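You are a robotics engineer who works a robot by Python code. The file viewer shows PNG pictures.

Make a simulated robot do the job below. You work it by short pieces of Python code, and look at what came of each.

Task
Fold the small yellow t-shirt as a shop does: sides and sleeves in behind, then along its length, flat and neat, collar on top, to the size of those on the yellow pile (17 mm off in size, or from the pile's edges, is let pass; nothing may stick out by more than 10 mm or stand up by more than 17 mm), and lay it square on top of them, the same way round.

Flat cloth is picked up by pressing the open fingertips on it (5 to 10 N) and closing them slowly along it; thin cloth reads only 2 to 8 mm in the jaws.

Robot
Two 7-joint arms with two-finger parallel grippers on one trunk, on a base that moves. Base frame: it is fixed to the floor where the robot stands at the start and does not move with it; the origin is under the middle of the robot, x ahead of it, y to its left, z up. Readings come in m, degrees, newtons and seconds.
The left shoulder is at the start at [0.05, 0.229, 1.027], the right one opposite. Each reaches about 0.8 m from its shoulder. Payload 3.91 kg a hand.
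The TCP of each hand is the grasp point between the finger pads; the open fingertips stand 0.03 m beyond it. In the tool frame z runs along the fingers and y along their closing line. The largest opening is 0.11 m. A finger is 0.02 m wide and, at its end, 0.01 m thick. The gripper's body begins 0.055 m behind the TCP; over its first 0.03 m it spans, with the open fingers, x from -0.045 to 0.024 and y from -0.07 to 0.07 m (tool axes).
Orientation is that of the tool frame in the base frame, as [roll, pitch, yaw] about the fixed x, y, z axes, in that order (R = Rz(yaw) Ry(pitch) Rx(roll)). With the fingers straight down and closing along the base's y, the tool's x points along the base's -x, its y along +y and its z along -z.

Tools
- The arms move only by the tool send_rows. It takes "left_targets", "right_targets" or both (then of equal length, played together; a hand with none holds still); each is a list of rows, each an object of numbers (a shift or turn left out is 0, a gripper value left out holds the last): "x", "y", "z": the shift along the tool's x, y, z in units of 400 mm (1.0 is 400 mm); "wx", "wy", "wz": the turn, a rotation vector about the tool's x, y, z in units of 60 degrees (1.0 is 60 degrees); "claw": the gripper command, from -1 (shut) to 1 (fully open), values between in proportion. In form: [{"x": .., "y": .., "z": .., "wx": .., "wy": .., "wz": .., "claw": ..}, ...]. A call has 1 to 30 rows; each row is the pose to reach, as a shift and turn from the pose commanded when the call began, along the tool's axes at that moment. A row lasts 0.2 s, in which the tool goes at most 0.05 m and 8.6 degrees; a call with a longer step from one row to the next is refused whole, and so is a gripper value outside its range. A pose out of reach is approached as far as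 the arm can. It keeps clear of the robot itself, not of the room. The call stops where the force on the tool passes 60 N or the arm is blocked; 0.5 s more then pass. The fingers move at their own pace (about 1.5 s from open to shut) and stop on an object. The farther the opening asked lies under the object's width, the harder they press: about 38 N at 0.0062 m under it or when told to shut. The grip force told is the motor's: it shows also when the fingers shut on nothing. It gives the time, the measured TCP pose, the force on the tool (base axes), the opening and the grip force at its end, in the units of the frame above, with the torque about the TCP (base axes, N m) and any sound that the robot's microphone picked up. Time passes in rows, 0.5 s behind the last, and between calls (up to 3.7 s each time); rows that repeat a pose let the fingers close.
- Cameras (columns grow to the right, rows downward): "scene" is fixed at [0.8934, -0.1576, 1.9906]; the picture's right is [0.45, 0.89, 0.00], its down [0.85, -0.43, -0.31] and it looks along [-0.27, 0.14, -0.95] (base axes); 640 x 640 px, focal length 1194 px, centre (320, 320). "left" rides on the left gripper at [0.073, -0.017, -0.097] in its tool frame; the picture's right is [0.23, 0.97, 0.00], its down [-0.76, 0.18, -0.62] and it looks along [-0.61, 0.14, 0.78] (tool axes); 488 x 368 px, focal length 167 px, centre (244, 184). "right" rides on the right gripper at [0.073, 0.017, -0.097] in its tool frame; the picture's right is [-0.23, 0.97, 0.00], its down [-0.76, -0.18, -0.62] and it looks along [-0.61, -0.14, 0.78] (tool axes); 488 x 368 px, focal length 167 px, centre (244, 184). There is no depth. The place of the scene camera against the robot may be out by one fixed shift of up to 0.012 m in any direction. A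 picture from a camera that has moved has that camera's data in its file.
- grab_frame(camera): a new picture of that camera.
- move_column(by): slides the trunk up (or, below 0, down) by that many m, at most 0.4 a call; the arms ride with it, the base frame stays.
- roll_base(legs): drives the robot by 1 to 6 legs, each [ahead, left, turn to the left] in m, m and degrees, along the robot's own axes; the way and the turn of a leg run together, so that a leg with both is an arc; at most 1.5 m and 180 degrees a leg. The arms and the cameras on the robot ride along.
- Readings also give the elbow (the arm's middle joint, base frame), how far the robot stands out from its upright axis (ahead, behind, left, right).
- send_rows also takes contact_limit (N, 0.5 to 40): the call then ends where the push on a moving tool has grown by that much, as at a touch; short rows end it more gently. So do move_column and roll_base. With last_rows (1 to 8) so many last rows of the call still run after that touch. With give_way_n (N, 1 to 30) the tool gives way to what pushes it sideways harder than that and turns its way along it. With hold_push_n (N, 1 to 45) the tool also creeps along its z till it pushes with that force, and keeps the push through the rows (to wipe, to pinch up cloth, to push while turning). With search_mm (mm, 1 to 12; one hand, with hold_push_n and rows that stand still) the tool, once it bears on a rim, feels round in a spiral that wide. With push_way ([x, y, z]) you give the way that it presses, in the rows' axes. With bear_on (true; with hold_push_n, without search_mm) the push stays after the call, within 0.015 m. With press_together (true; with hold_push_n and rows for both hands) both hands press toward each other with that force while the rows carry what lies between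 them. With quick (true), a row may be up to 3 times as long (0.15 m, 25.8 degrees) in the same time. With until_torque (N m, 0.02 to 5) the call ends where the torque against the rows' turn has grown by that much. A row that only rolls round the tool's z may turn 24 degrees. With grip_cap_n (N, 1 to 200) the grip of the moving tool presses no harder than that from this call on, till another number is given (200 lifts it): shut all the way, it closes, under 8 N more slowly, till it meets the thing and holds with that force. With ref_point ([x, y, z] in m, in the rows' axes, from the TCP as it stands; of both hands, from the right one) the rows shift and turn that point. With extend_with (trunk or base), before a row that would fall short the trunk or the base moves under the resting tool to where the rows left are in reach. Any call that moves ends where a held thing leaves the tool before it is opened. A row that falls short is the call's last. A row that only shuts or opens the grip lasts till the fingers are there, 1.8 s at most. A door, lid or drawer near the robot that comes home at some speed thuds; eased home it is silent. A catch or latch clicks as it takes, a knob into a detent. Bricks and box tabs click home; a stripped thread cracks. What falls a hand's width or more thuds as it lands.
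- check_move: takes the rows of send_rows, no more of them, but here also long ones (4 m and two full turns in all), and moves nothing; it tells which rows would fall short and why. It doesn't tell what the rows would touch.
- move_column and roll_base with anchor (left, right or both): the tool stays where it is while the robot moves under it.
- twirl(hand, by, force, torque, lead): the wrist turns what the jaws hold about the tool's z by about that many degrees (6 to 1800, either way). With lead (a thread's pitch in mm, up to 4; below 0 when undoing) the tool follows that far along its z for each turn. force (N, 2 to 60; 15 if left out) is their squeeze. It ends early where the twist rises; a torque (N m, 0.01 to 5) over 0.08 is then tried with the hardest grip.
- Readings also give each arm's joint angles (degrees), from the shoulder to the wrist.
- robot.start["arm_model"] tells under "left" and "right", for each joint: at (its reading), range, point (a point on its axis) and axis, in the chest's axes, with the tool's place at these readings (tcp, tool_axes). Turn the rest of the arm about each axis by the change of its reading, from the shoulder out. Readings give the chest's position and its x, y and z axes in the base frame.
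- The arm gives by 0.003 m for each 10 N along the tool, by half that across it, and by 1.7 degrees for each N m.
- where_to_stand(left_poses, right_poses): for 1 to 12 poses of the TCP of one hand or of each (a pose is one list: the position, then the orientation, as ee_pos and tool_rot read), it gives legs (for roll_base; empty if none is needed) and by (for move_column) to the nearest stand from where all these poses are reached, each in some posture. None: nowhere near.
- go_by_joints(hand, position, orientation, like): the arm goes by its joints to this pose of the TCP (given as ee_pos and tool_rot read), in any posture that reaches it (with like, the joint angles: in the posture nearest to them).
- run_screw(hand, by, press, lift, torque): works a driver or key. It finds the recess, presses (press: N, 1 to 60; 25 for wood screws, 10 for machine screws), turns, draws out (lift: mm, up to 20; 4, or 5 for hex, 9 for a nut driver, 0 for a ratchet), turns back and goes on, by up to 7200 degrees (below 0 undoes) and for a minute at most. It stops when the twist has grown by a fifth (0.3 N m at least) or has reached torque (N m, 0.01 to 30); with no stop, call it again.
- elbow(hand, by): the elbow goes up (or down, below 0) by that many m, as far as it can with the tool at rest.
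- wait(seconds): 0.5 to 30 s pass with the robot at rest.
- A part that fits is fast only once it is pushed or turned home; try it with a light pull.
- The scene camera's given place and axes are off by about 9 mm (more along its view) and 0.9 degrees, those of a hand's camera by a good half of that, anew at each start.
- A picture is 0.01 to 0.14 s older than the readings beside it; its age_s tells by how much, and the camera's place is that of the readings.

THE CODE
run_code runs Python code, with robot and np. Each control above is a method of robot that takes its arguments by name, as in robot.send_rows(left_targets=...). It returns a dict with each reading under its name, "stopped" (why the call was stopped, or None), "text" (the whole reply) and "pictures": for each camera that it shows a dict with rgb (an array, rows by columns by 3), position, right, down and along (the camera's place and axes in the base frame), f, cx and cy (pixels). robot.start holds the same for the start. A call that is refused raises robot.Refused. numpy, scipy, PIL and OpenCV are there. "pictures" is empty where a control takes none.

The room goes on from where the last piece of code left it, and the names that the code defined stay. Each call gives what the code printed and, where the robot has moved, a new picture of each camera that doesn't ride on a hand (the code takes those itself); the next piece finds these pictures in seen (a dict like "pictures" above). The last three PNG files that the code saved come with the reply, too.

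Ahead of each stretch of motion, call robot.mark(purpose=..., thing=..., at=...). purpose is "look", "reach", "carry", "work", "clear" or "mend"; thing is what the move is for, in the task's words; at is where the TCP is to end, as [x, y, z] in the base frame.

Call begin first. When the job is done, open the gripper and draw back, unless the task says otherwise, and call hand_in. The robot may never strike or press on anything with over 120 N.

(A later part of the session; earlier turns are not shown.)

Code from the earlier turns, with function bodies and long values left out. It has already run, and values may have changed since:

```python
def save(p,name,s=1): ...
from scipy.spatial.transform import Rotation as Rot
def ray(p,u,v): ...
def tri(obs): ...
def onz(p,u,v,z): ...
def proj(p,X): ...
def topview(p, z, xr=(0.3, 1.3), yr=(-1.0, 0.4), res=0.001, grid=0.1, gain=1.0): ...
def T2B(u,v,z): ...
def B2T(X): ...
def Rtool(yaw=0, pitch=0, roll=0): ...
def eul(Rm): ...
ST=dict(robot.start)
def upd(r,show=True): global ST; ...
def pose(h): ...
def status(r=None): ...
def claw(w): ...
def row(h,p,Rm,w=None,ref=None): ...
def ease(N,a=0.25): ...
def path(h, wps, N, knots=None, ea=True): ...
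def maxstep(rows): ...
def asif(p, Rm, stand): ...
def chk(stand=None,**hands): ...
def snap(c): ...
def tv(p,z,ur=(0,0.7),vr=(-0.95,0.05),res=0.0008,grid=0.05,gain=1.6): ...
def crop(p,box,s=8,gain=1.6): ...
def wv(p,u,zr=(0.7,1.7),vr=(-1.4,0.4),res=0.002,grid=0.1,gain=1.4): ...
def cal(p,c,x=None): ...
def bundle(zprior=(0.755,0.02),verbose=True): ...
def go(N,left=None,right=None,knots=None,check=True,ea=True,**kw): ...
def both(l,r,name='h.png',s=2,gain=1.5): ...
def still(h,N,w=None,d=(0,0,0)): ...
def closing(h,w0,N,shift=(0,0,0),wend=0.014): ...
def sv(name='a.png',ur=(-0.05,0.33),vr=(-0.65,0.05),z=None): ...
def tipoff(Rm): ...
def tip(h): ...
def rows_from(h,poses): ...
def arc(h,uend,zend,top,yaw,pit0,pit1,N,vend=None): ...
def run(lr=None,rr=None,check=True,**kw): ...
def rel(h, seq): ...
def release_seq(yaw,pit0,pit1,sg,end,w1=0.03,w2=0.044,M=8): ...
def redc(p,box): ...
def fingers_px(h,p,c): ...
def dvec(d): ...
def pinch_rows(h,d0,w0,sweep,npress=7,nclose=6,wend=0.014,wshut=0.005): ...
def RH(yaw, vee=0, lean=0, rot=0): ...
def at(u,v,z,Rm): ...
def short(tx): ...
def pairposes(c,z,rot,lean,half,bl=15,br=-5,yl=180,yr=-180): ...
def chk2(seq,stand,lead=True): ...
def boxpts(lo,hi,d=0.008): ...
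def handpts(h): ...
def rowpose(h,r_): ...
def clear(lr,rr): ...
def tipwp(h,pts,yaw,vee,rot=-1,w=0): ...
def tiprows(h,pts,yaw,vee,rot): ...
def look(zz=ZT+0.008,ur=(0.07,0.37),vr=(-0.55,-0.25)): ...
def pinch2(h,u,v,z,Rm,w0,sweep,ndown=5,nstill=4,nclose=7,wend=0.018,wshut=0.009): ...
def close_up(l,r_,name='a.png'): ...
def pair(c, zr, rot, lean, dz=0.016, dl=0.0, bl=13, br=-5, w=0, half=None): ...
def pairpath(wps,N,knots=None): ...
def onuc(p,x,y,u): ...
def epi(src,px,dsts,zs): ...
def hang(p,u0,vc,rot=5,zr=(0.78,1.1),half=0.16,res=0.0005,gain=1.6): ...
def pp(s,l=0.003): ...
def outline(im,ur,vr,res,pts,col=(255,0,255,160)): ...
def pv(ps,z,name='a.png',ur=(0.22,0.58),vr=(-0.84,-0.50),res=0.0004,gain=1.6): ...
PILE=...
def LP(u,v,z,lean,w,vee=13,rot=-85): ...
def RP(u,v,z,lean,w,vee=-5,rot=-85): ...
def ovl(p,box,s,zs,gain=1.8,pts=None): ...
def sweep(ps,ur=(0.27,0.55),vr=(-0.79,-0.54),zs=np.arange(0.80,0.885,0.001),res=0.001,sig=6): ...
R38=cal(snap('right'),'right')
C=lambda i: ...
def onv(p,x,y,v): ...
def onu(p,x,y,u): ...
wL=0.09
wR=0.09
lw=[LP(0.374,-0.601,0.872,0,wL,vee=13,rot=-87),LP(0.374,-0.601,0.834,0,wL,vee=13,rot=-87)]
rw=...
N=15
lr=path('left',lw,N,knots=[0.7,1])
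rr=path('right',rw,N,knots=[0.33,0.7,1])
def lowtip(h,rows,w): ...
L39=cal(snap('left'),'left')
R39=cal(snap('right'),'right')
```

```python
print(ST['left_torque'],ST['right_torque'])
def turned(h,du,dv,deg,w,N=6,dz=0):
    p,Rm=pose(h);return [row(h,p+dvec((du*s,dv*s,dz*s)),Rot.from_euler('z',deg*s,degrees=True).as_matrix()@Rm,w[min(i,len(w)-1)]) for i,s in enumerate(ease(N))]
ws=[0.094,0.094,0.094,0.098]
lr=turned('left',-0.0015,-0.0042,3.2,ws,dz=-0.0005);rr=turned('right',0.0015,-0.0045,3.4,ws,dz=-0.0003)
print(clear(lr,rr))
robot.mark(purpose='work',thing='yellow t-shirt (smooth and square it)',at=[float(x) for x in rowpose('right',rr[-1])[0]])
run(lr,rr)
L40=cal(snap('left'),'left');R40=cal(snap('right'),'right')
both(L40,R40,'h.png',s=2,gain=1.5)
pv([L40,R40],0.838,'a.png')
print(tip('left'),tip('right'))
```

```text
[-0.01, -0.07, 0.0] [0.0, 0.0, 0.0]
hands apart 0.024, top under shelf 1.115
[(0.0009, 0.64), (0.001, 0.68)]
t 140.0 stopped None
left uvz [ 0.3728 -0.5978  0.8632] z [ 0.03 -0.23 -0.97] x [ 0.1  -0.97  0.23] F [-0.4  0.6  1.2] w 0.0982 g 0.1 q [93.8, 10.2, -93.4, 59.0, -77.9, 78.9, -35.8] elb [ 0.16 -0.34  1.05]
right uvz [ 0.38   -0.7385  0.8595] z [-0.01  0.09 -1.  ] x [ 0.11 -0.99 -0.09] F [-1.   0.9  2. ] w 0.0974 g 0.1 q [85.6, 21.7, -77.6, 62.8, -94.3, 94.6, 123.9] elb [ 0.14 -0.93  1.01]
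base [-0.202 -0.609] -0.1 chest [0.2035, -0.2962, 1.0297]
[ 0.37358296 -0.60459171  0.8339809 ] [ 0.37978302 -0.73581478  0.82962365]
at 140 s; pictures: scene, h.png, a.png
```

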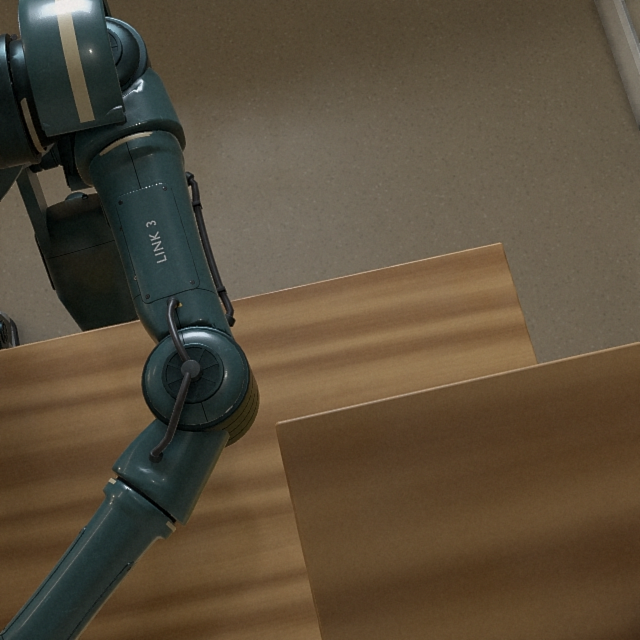

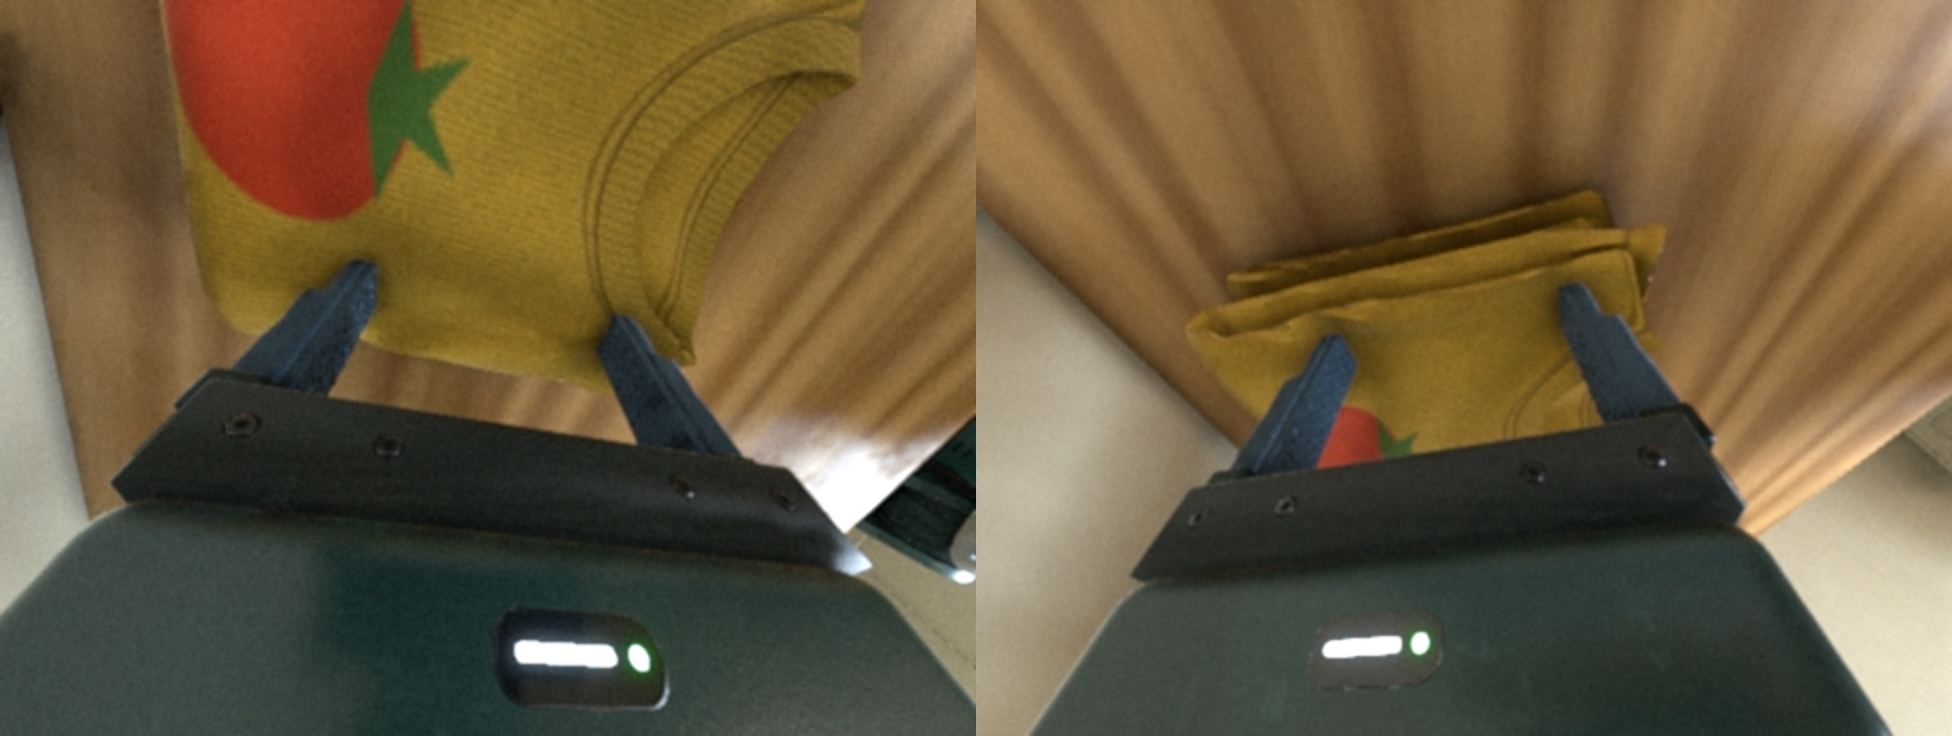

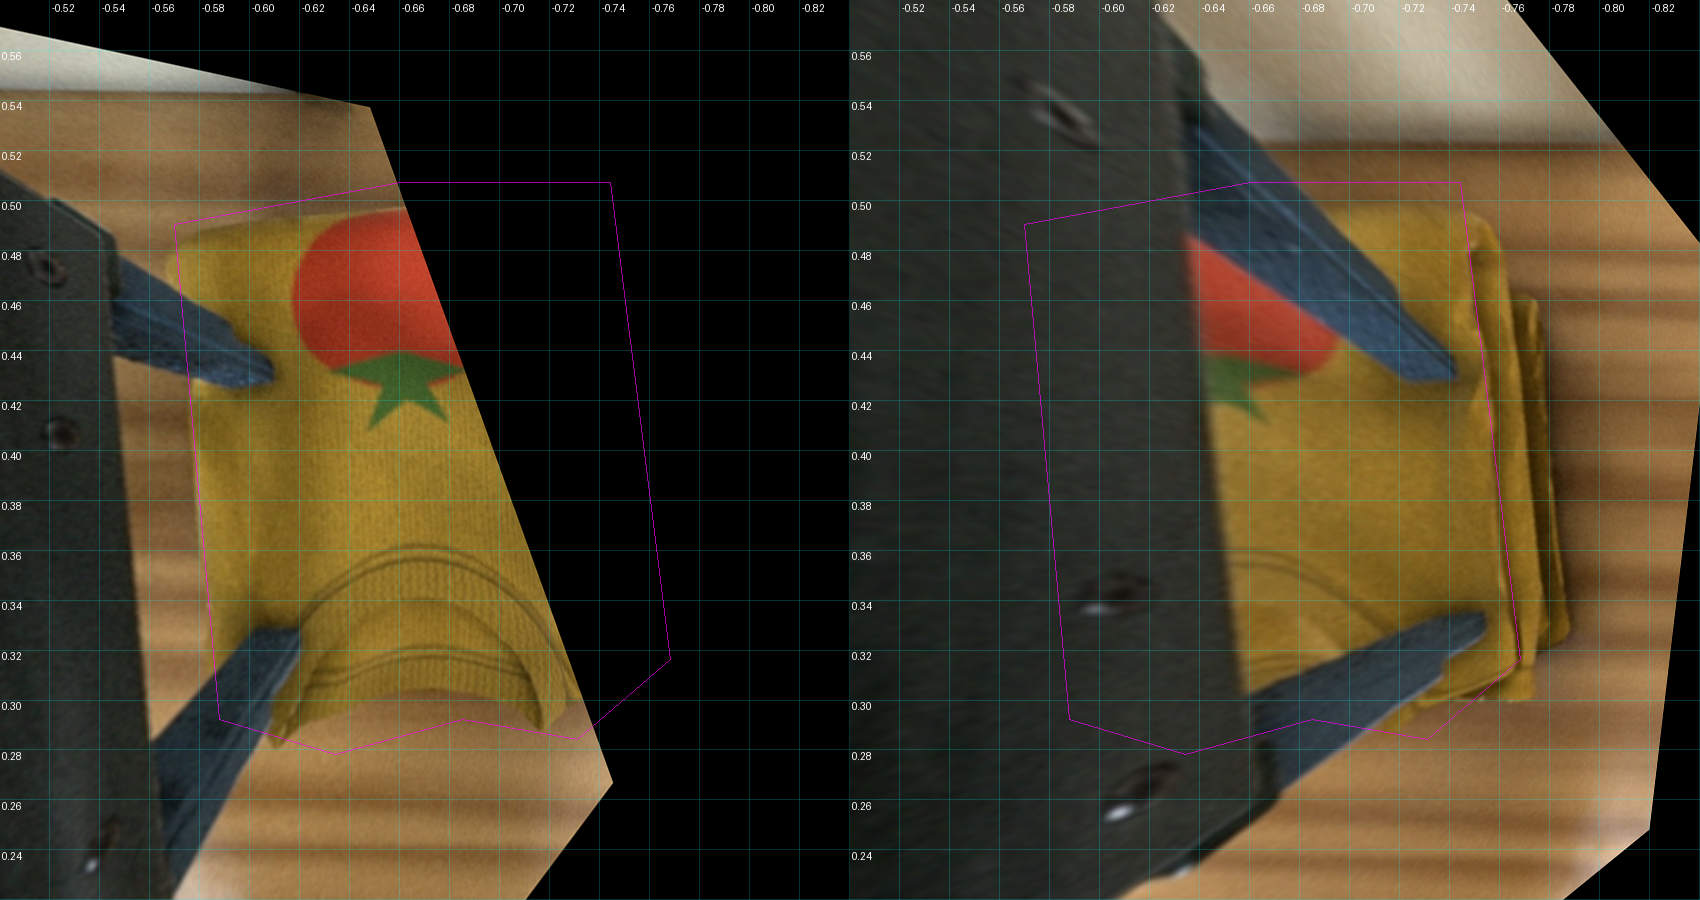

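```python
lw=[LP(0.3735,-0.6046,0.866,0,0.098,vee=13,rot=-84),LP(0.365,-0.618,0.908,-4,0.11,vee=26,rot=-85)]
rw=[RP(0.380,-0.736,0.864,0,0.098,vee=-5,rot=-83.6),RP(0.315,-0.760,0.895,-15,0.11,vee=-3,rot=-83),RP(0.19,-0.775,0.905,-42,0.11,vee=0,rot=-80)]
N=13
lr=path('left',lw,N,knots=[0.28,1]);rr=path('right',rw,N,knots=[0.28,0.55,1])
print(maxstep(lr),maxstep(rr),clear(lr,rr))
print(robot.check_move(left_targets=lr,right_targets=rr)['text'][:600])
print(lowtip('right',rr,0.11))
robot.mark(purpose='clear',thing='yellow t-shirt on the pile',at=[float(x) for x in rw[-1][0]])
```

```text
(0.0104, 1.78) (0.0339, 5.66) hands apart 0.023, top under shelf 1.177
right hand would fall short: row 12, 13 (row 12: joint 4 at its end (1 is at the shoulder); short by 0.005 m and 1.0 degrees; the last pose is in reach with the trunk moved by -0.1 m; with extend_with the robot looks for a place from which the rows are in reach)
[array([ 0.315, -0.743,  0.833]), array([ 0.315, -0.743,  0.84 ]), array([ 0.315, -0.743,  0.851]), array([ 0.315, -0.743,  0.862]), array([ 0.307, -0.747,  0.87 ]), array([ 0.281, -0.758,  0.877]), array([ 0.253, -0.767,  0.878]), array([ 0.231, -0.773,  0.874]), array([ 0.209, -0.778,  0.871]), array([ 0.186, -0.781,  0.867]), array([ 0.164, -0.783,  0.864]), array([ 0.15 , -0.783,  0.862]), array([ 0.142, -0.783,  0.862])]
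at 141 s; pictures: scene
```

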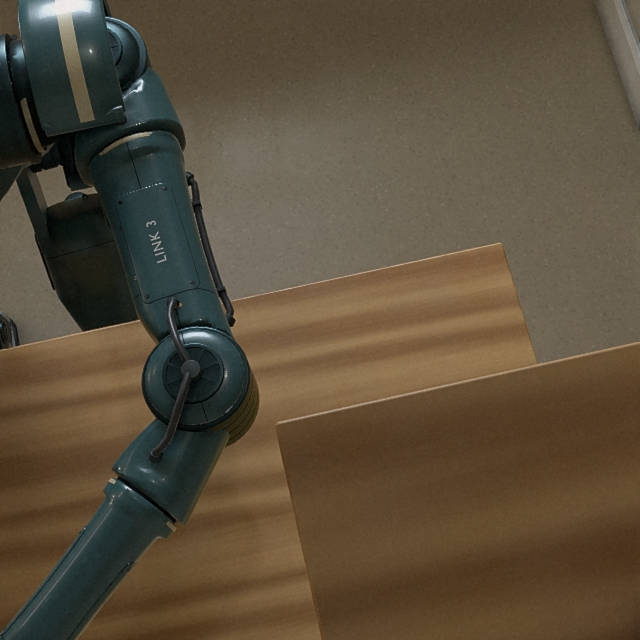

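```python
rw=[RP(0.380,-0.736,0.864,0,0.098,vee=-5,rot=-83.6),RP(0.315,-0.755,0.900,-8,0.11,vee=-3,rot=-83),RP(0.17,-0.775,0.925,-20,0.11,vee=0,rot=-80)]
lr=path('left',lw,N,knots=[0.28,1]);rr=path('right',rw,N,knots=[0.28,0.55,1])
print(clear(lr,rr))
robot.mark(purpose='clear',thing='yellow t-shirt on the pile',at=[float(x) for x in rw[-1][0]])
run(lr,rr)
L41=cal(snap('left'),'left');R41=cal(snap('right'),'right')
both(L41,R41,'h.png',s=2,gain=1.5)
pv([L41,R41],0.84,'a.png')
print(B2T(L41['position']),B2T(R41['position']))
```

```text
hands apart 0.023, top under shelf 1.177
[(0.0104, 1.78), (0.0335, 2.87)]
t 144.3 stopped None
left uvz [ 0.3627 -0.6048  0.9343] z [ 0.1  -0.43 -0.9 ] x [ 0.05 -0.9   0.44] F [0.1 0.4 0.4] w 0.1101 g 0.0 q [96.2, 18.3, -86.1, 69.9, -75.1, 73.6, -34.4] elb [ 0.15 -0.3   1.06]
right uvz [ 0.1603 -0.7763  0.9527] z [ 0.34  0.05 -0.94] x [ 0.17 -0.98  0.01] F [ 0.2  0.  -0.1] w 0.1098 g 0.0 q [92.7, 52.8, -69.0, 134.2, -91.6, 99.2, 159.7] elb [ 0.05 -1.07  1.05]
base [-0.202 -0.609] -0.1 chest [0.2038, -0.2964, 1.03]
[ 0.3808716  -0.62178498  1.05235272] [ 0.1190522  -0.86089537  1.04074074]
at 144 s; pictures: scene, h.png, a.png
```

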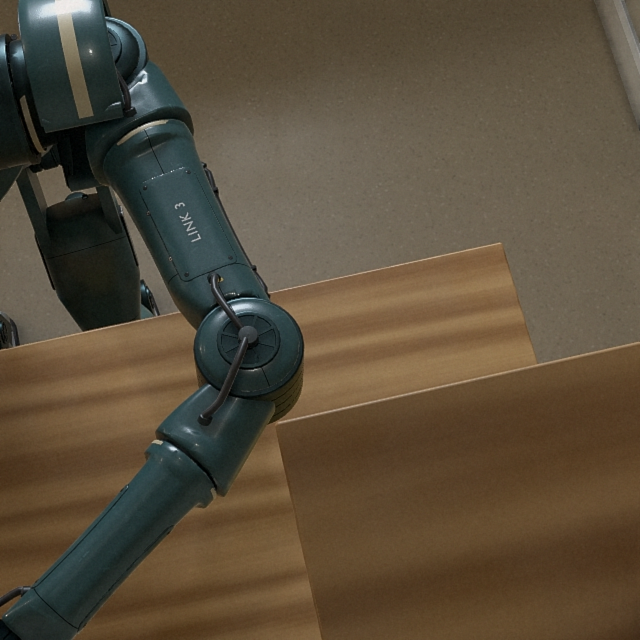

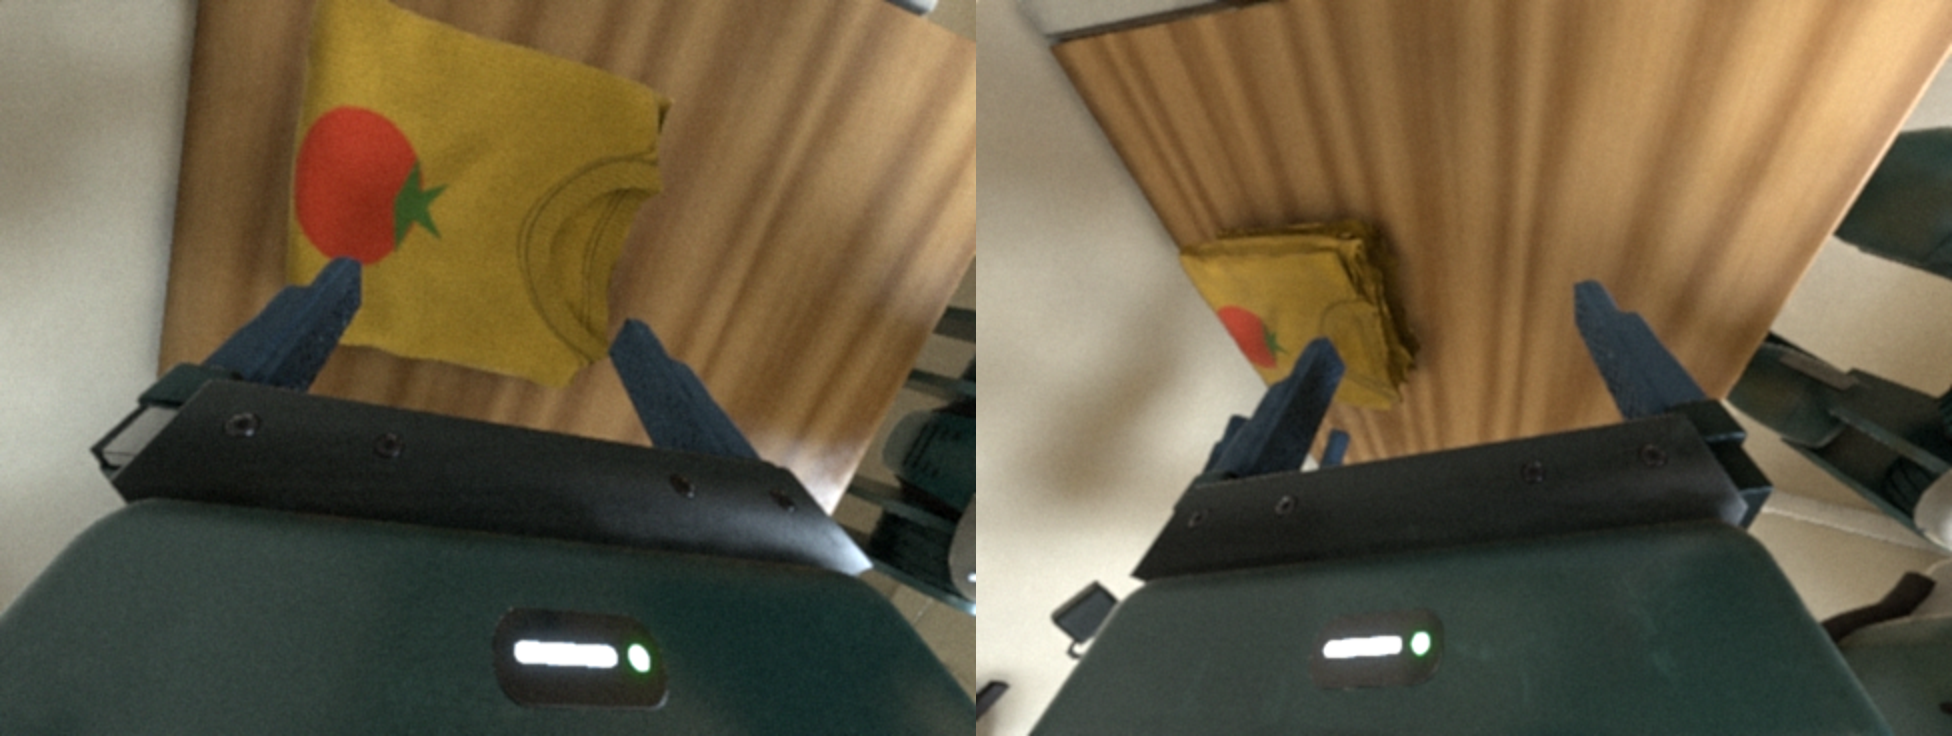

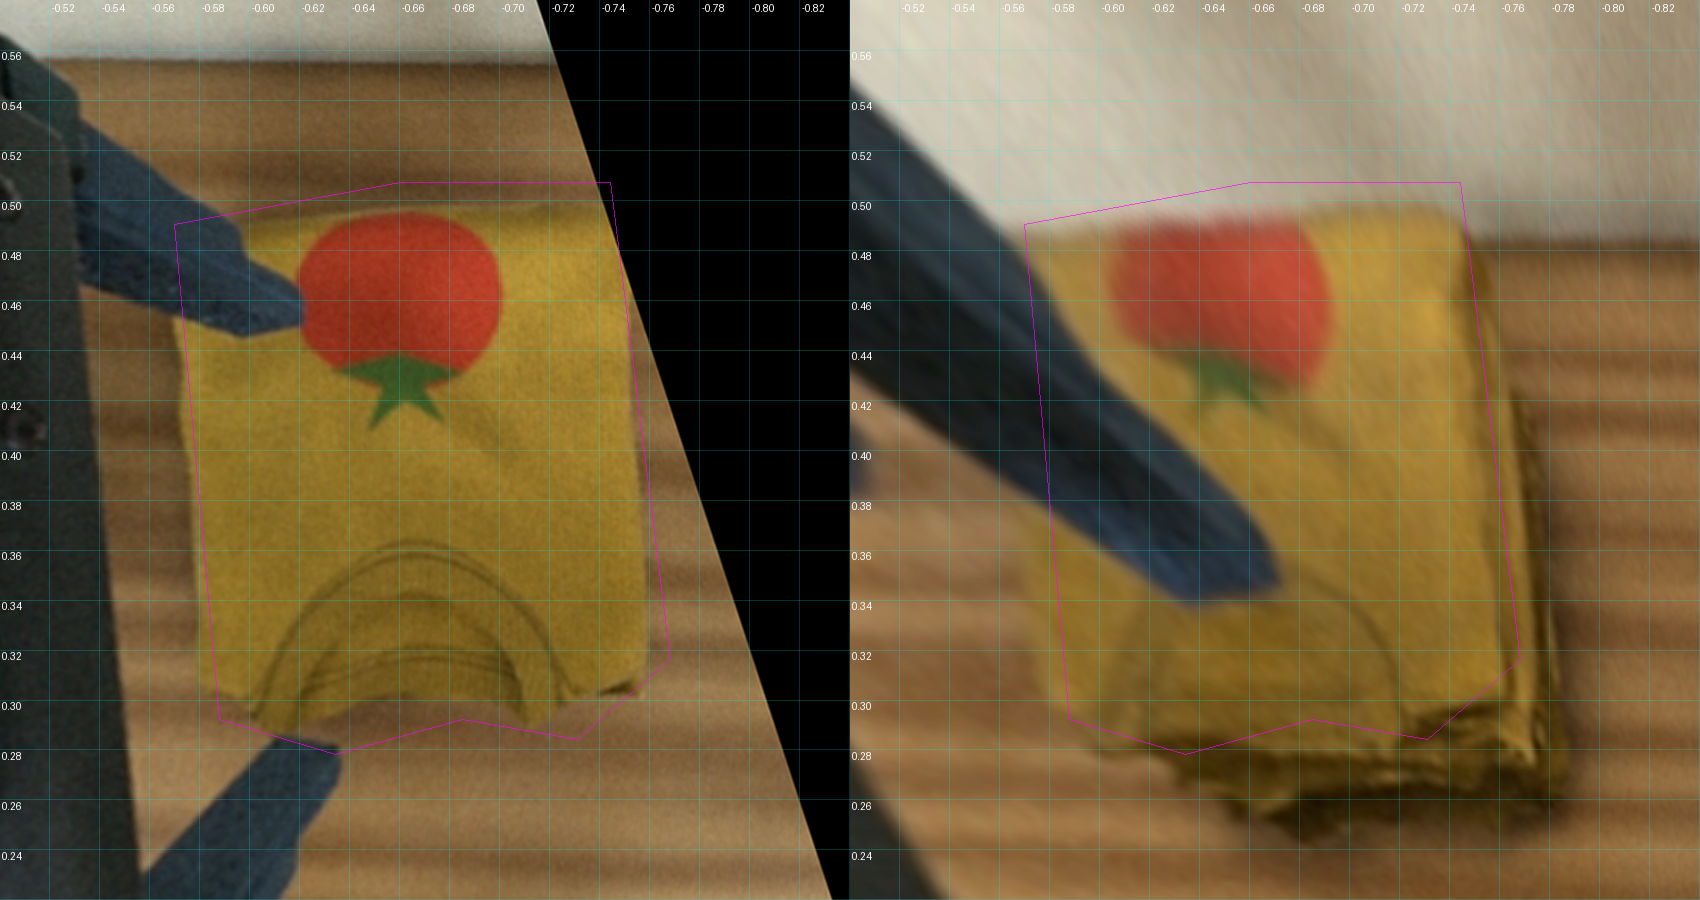

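```python
g=LP(0.20,-0.49,0.895,-25,0.11,vee=38,rot=-88)
lr=path('left',[g],9)
print(clear(lr,still('right',9)),lowtip('left',lr,0.11))
robot.mark(purpose='clear',thing='yellow t-shirt on the pile',at=[float(x) for x in g[0]])
run(lr)
L42=cal(snap('left'),'left');R42=cal(snap('right'),'right')
both(L42,R42,'h.png',s=2,gain=1.5)
pv([L41,L42,R42],0.843,'a.png',res=0.00052)
print(B2T(L42['position']))
```

```text
hands apart 0.147, top under shelf 1.175 [array([ 0.293, -0.617,  0.901]), array([ 0.275, -0.602,  0.897]), array([ 0.253, -0.584,  0.892]), array([ 0.231, -0.566,  0.887]), array([ 0.209, -0.548,  0.882]), array([ 0.188, -0.531,  0.878]), array([ 0.166, -0.513,  0.873]), array([ 0.149, -0.499,  0.869]), array([ 0.141, -0.492,  0.868])]
[(0.0297, 3.38)]
t 146.5 stopped None
left uvz [ 0.1888 -0.4721  0.9164] z [ 0.36 -0.6  -0.71] x [-0.24 -0.8   0.55] F [0.1 1.  0.6] w 0.1101 g 0.0 q [92.0, 69.2, -86.8, 134.1, -91.4, 49.0, -29.9] elb [-0.02 -0.09  1.03]
right uvz [ 0.16   -0.7761  0.9532] z [ 0.34  0.05 -0.94] x [ 0.17 -0.98  0.01] F [ 0.  -0.2 -0.1] w 0.1098 g 0.0 q [94.4, 53.0, -70.4, 134.1, -90.9, 98.4, 159.8] elb [ 0.05 -1.07  1.05]
base [-0.202 -0.609] -0.1 chest [0.2038, -0.2965, 1.0284]
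[ 0.16043329 -0.46738052  1.03375695]
at 147 s; pictures: scene, h.png, a.png
```

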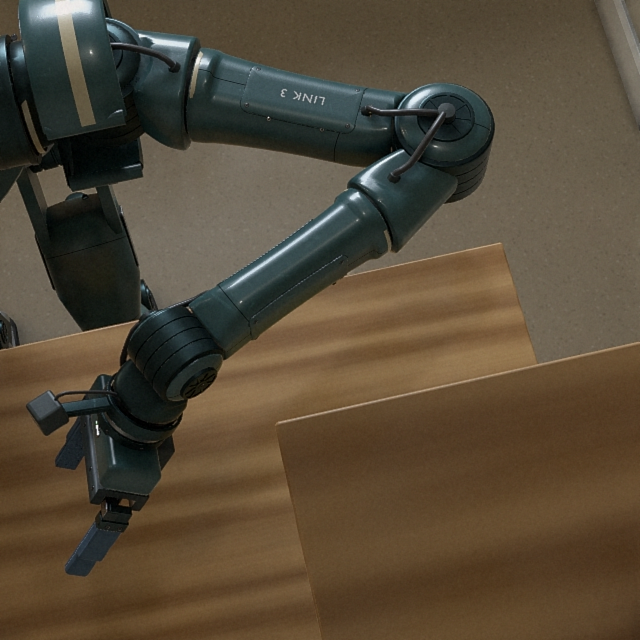

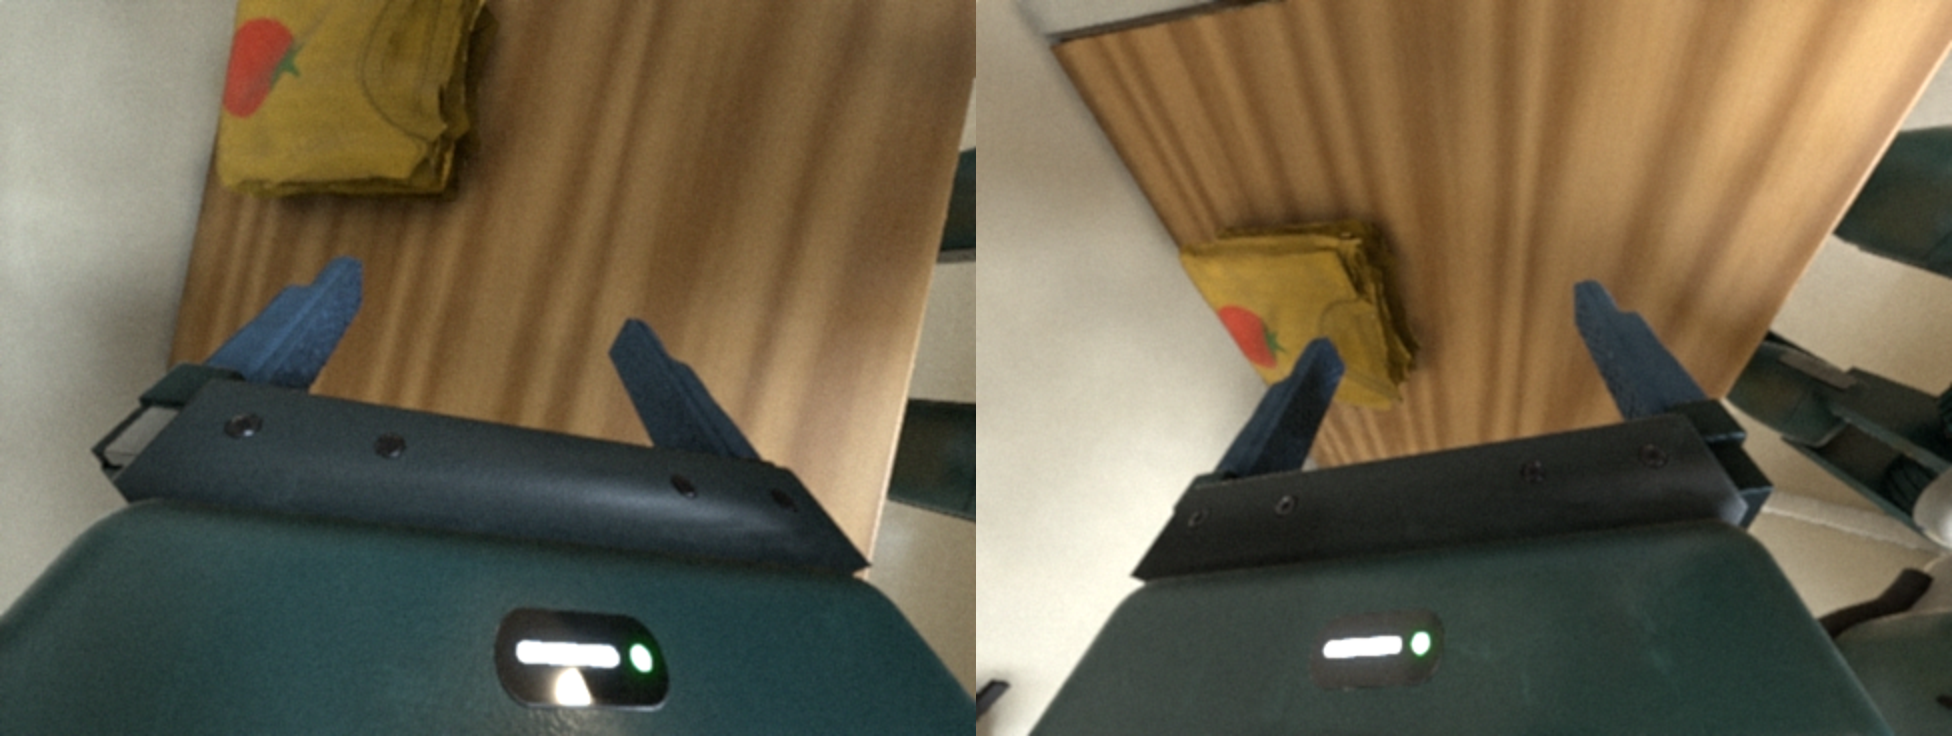

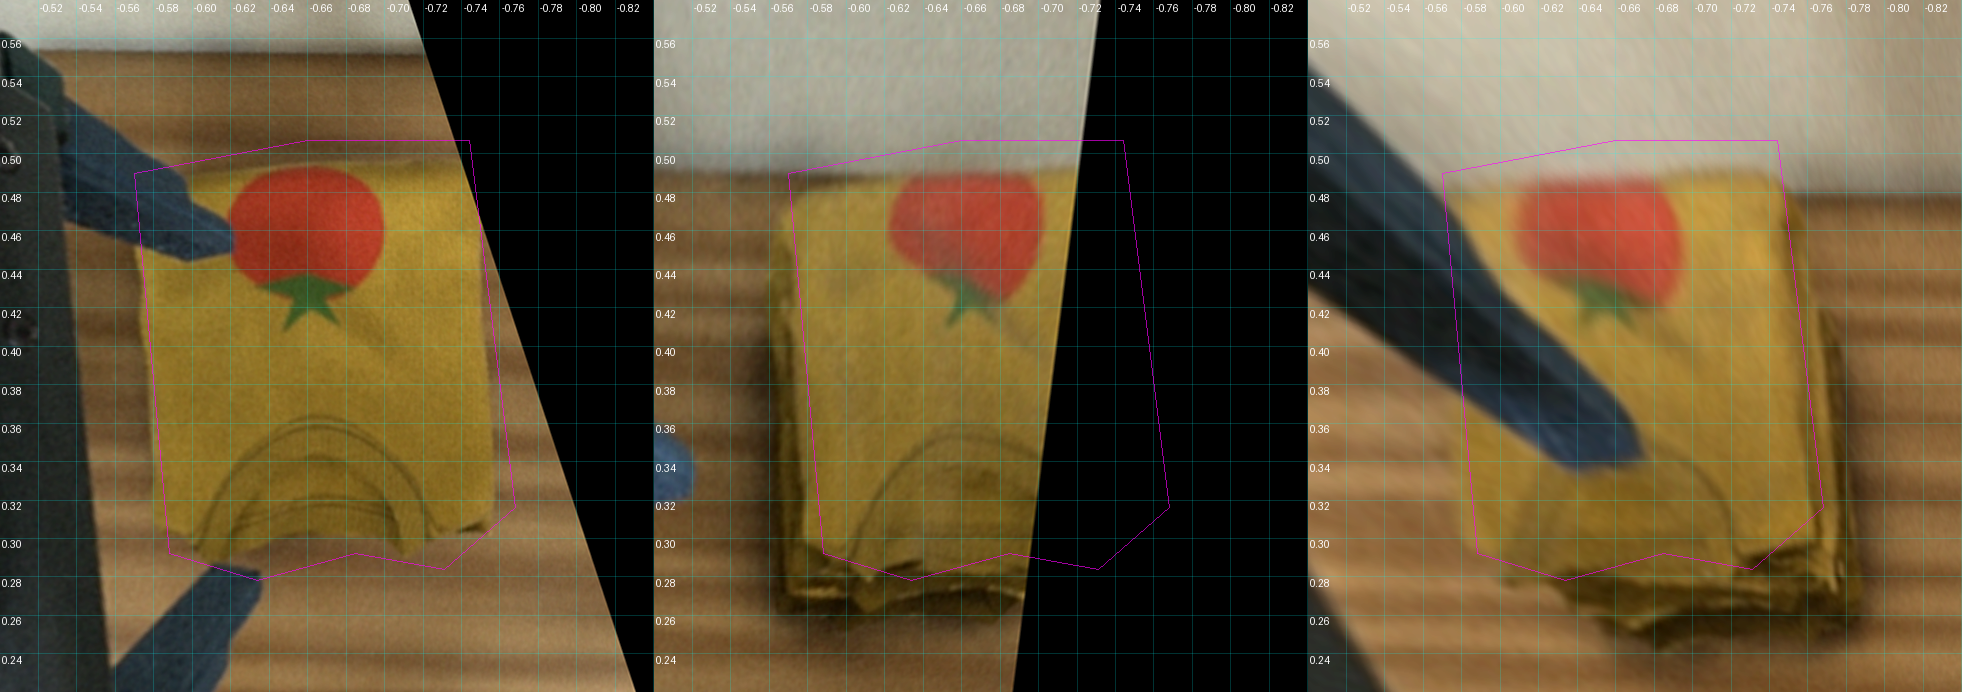

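```python
us,vs,Z,Q=sweep([L41,L42],sig=6)
print('      '+' '.join('%6.2f'%v for v in vs[30:200:10]))
for i in range(50,len(us)-10,10):
    print('%.3f '%us[i]+' '.join(('%6.3f'%Z[i,j]) if Q[i,j]>0.6 else '   .  ' for j in range(30,200,10)))
crop(L42,(95,0,265,115),9,1.9).save('a.png')
crop(L41,(130,0,350,205),6,1.9).save('b.png')
crop(R42,(90,100,235,215),9,1.8).save('c.png')
```

```text
-0.57  -0.58  -0.59  -0.60  -0.61  -0.62  -0.63  -0.64  -0.65  -0.66  -0.67  -0.68  -0.69  -0.70  -0.71  -0.72  -0.73
0.500    .      .      .      .    0.838  0.837    .      .    0.842  0.841  0.842    .      .      .      .      .      .  
0.490    .      .      .      .      .      .      .    0.842  0.841  0.841  0.841  0.842    .      .      .      .      .  
0.480    .      .      .      .      .      .      .    0.842  0.841  0.841  0.842    .      .      .      .      .      .  
0.470    .      .      .      .      .      .      .      .      .      .      .      .    0.846    .      .      .      .  
0.460    .      .      .      .      .      .      .      .      .      .      .      .    0.844    .      .      .      .  
0.450    .      .      .      .      .      .      .      .      .      .      .      .    0.836    .      .      .      .  
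0.440    .      .      .      .      .      .    0.849    .      .      .      .    0.839  0.838    .      .      .      .  
0.430    .    0.843    .      .      .    0.849  0.849  0.848  0.847    .      .      .      .      .      .      .      .  
0.420    .    0.842    .      .      .      .    0.848  0.847    .      .      .      .      .      .      .      .      .  
0.410  0.829  0.841    .      .      .      .      .      .      .      .    0.844    .      .      .      .      .      .  
0.400    .      .      .      .      .      .      .      .      .      .      .      .      .      .      .      .      .  
0.390    .    0.839    .      .      .      .      .      .      .      .      .      .      .      .      .      .      .  
0.380    .    0.838    .      .      .      .      .      .      .      .      .      .      .      .      .      .      .  
0.370  0.827  0.839    .      .      .      .      .      .      .      .      .      .      .      .      .      .      .  
0.360  0.826  0.839  0.839    .      .      .      .    0.839  0.840  0.839  0.839    .      .      .      .      .      .  
0.350  0.826  0.839    .      .      .      .    0.837  0.837  0.840  0.839    .      .      .      .      .      .      .  
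0.340  0.872    .      .      .      .      .      .    0.836    .      .      .      .      .      .      .      .      .  
0.330  0.872    .      .      .      .      .      .      .      .      .      .      .      .      .      .      .      .  
0.320  0.872    .      .      .      .      .      .      .      .    0.808  0.828    .      .      .      .      .      .  
0.310  0.872    .      .      .    0.850    .      .      .      .      .      .      .      .      .      .      .      .  
0.300  0.872    .      .      .      .      .      .      .      .      .      .      .      .      .      .      .      .  
0.290  0.870    .      .      .      .      .      .      .      .      .      .      .      .      .      .      .      .
at 147 s; pictures: a.png, b.png, c.png
```

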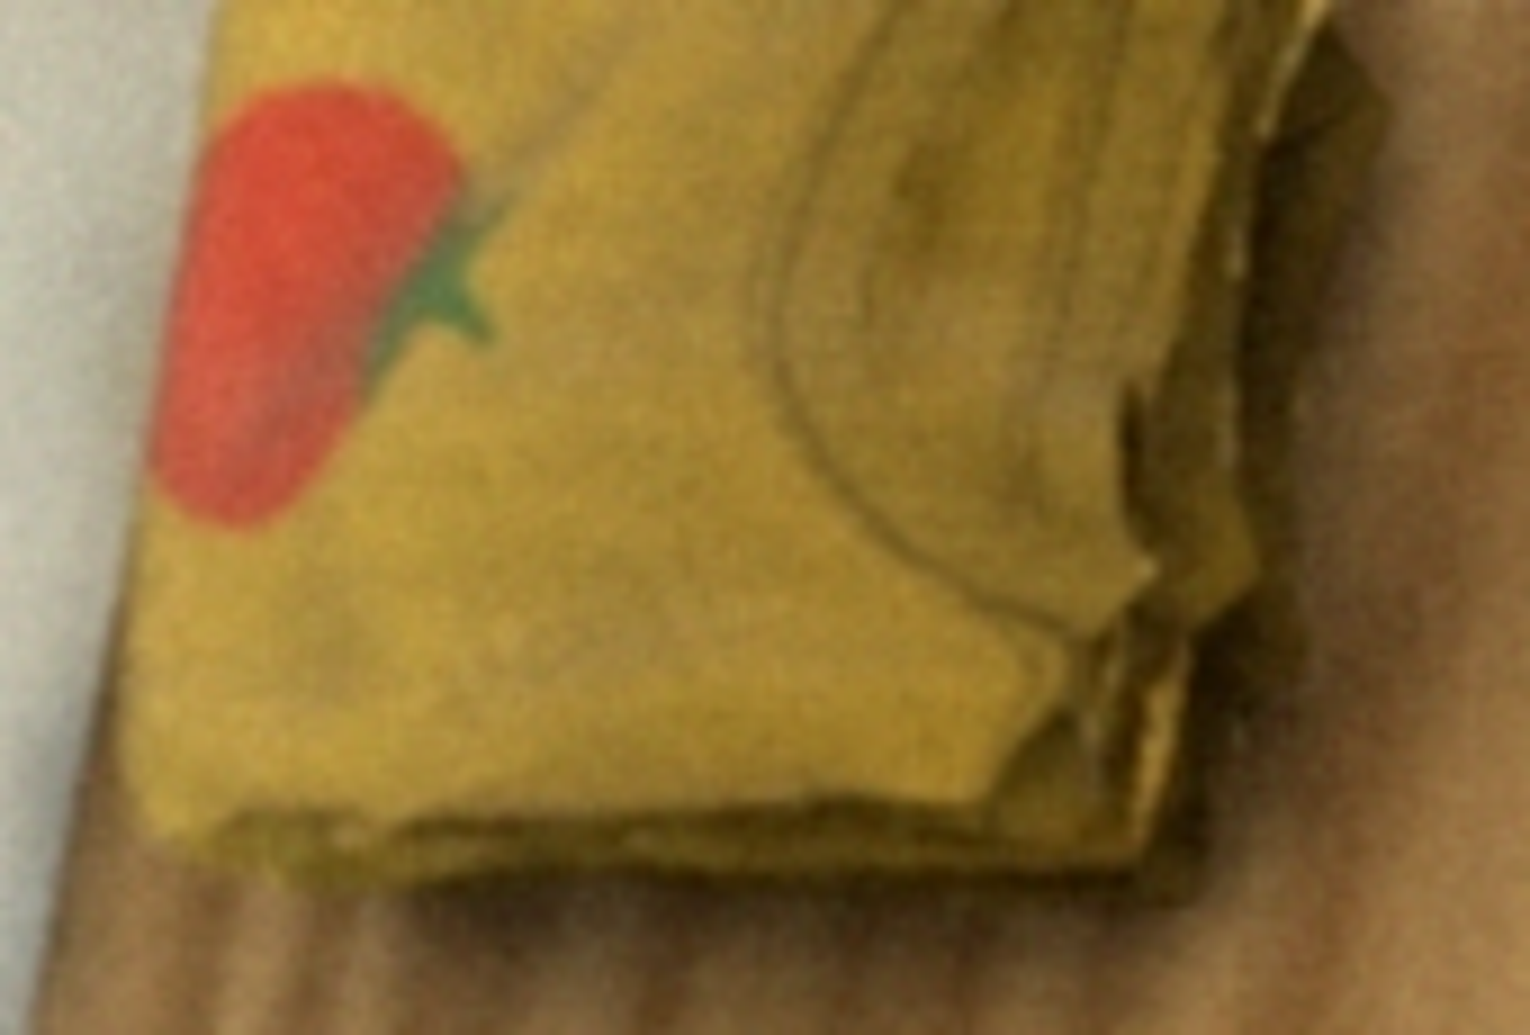

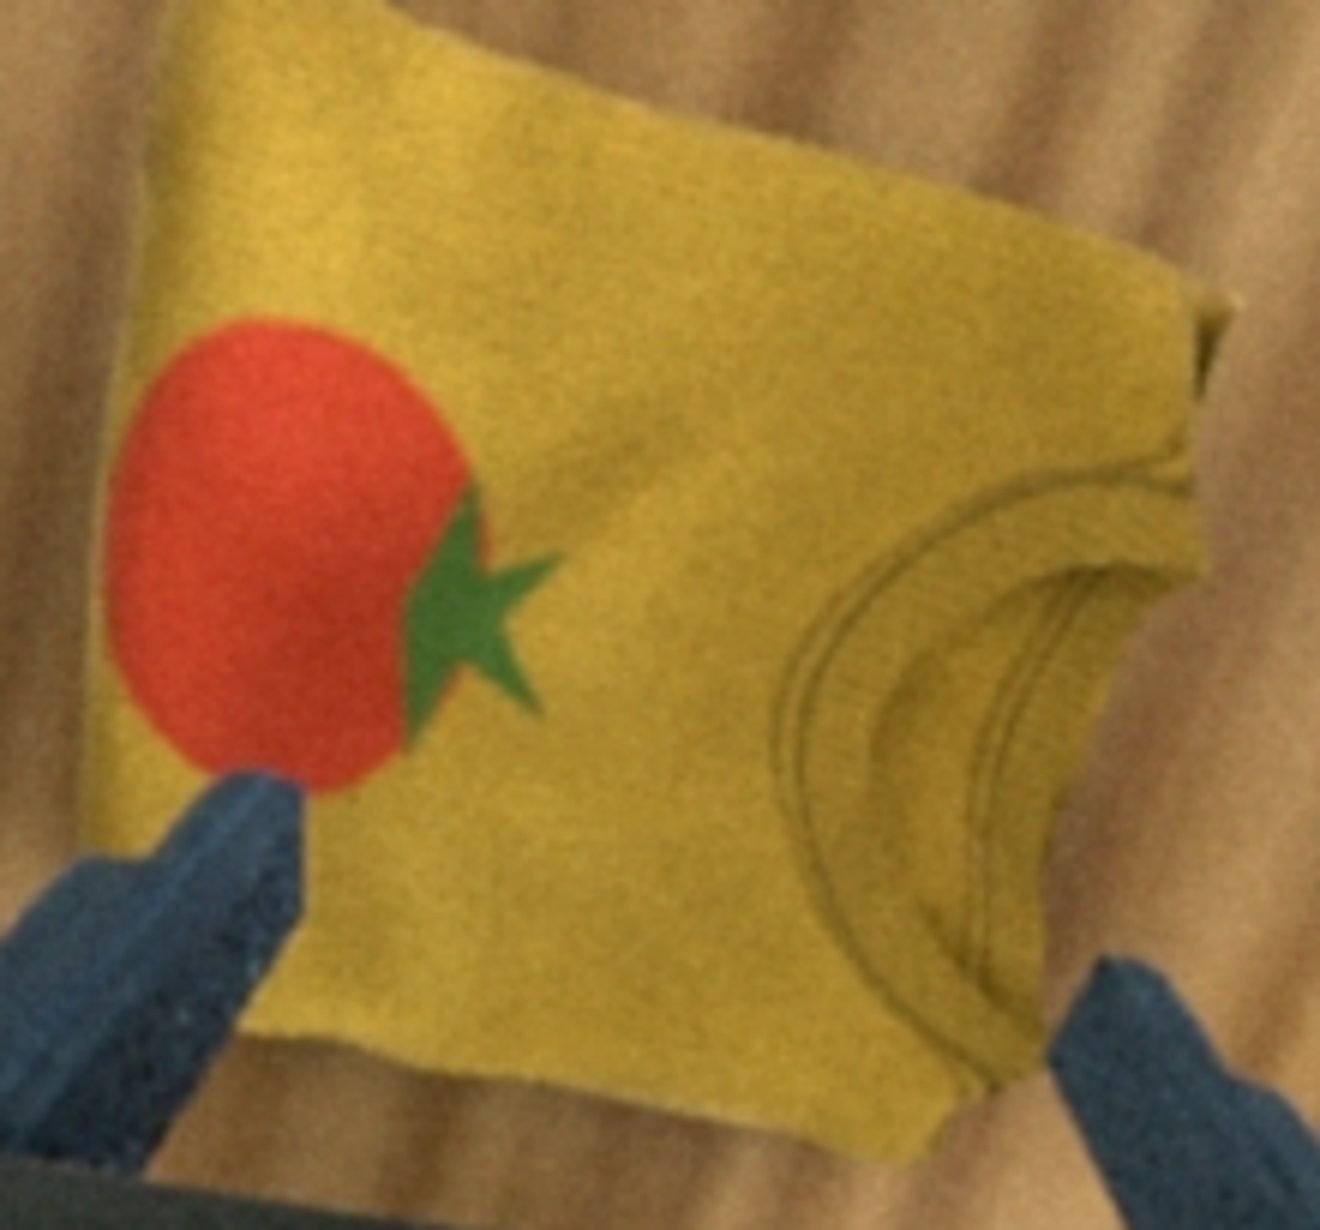

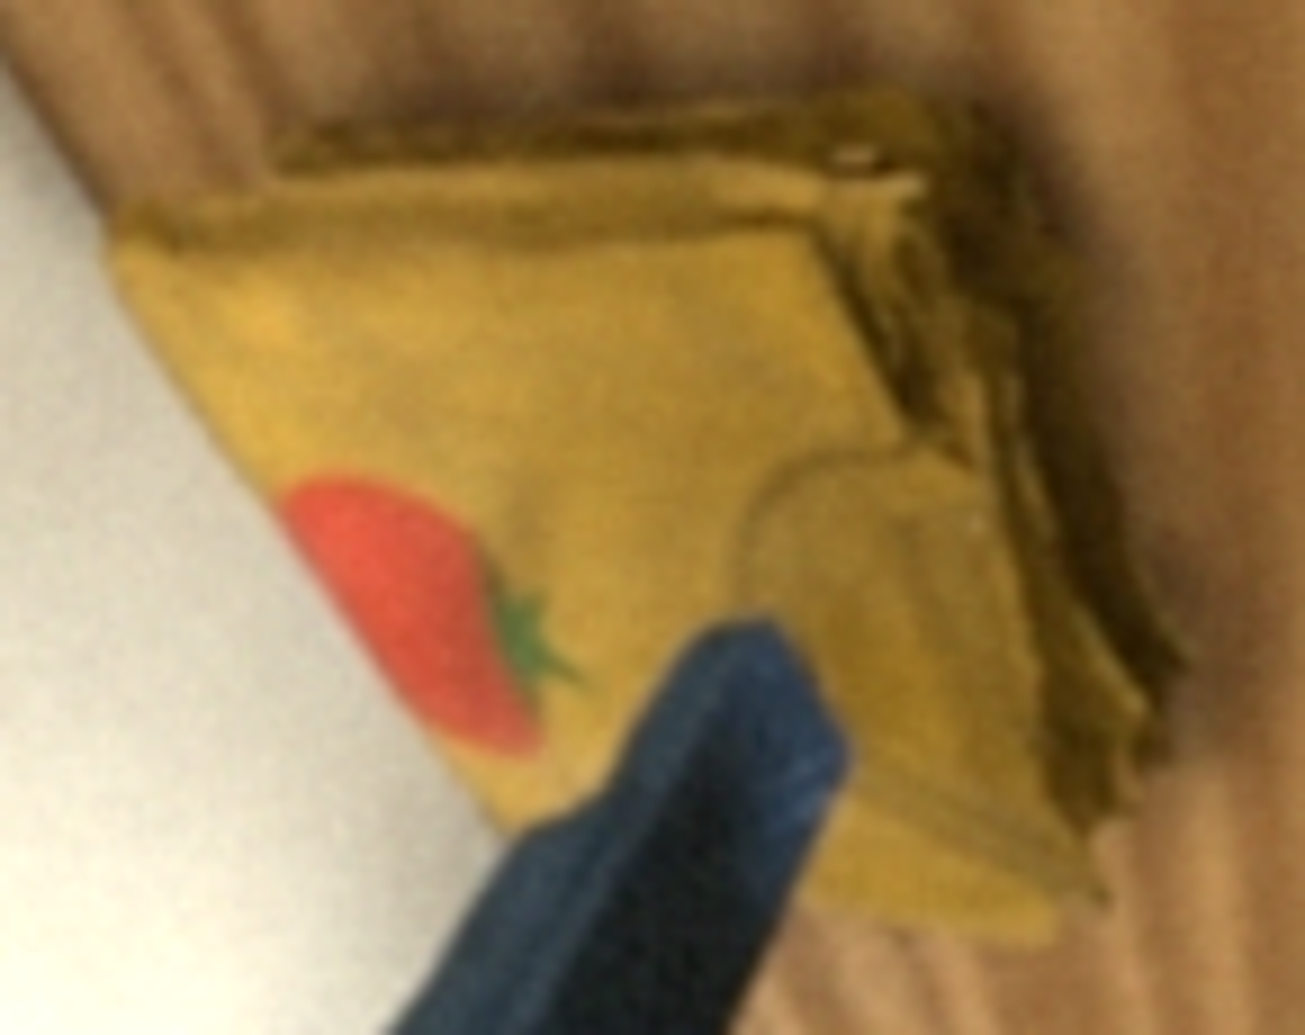

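```python
A=lambda x,y:(L42,95+x/9,y/9);B=lambda x,y:(L41,130+x/6,y/6);Cc=lambda x,y:(R42,90+x/9,100+y/9)
pts={'left neck':[A(1157,570),B(1048,1062),Cc(1110,900)],'left shoulder':[A(975,800),B(905,1168),Cc(1055,945)],
'right neck':[B(1207,572),Cc(985,490)],'right shoulder':[B(1192,290),Cc(812,232)],'hem right':[B(1240,303),Cc(925,183)],
'stem left tip':[A(497,345),B(545,718),Cc(585,688)],'collar seam left':[A(1080,640),B(995,1088)]}
c,s=np.cos(np.radians(6)),np.sin(np.radians(6))
sl=lambda u,v:(round((u-0.394)*c+(v+0.668)*s,3),round(-(u-0.394)*s+(v+0.668)*c,3))
for k,o in pts.items():
    X,e=tri(o);q=B2T(X);print(k,q.round(3),sl(q[0],q[1]),e)
for k,o in {'far 1':B(85,800),'far 2':B(95,560),'far 3':B(135,250),'far 4':B(165,20),'left 1':B(250,1035),'left 2':B(560,1090),'right 1':B(400,8),'right 2':B(800,148)}.items():
    q=B2T(onz(*o,0.838));print(k,q.round(3),sl(q[0],q[1]))
print('pile',[sl(*p) for p in PILE])
```

```text
left neck [ 0.279 -0.609  0.842] (np.float64(-0.108), np.float64(0.071)) [0.003, 0.0061, 0.0056]
left shoulder [ 0.303 -0.578  0.838] (np.float64(-0.081), np.float64(0.099)) [0.0021, 0.0035, 0.0039]
right neck [ 0.285 -0.712  0.835] (np.float64(-0.113), np.float64(-0.032)) [0.0023, 0.0023]
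right shoulder [ 0.308 -0.759  0.833] (np.float64(-0.095), np.float64(-0.082)) [0.0011, 0.0011]
hem right [ 0.292 -0.766  0.821] (np.float64(-0.112), np.float64(-0.087)) [0.0033, 0.0033]
stem left tip [ 0.405 -0.647  0.848] (np.float64(0.013), np.float64(0.02)) [0.0015, 0.0015, 0.0008]
collar seam left [ 0.292 -0.603  0.838] (np.float64(-0.095), np.float64(0.075)) [0.002, 0.002]
far 1 [ 0.492 -0.606  0.838] (np.float64(0.103), np.float64(0.051))
far 2 [ 0.497 -0.651  0.838] (np.float64(0.104), np.float64(0.007))
far 3 [ 0.499 -0.704  0.838] (np.float64(0.1), np.float64(-0.046))
far 4 [ 0.5   -0.739  0.838] (np.float64(0.098), np.float64(-0.082))
left 1 [ 0.451 -0.568  0.838] (np.float64(0.067), np.float64(0.093))
left 2 [ 0.385 -0.575  0.838] (np.float64(0.001), np.float64(0.094))
right 1 [ 0.462 -0.754  0.838] (np.float64(0.058), np.float64(-0.092))
right 2 [ 0.388 -0.756  0.838] (np.float64(-0.015), np.float64(-0.087))
pile [(np.float64(-0.093), np.float64(0.09)), (np.float64(0.106), np.float64(0.087)), (np.float64(0.113), np.float64(-0.004)), (np.float64(0.104), np.float64(-0.087)), (np.float64(-0.088), np.float64(-0.091)), (np.float64(-0.116), np.float64(-0.051)), (np.float64(-0.103), np.float64(-0.006)), (np.float64(-0.112), np.float64(0.046))]
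at 147 s; pictures: none, as the robot has not moved
```

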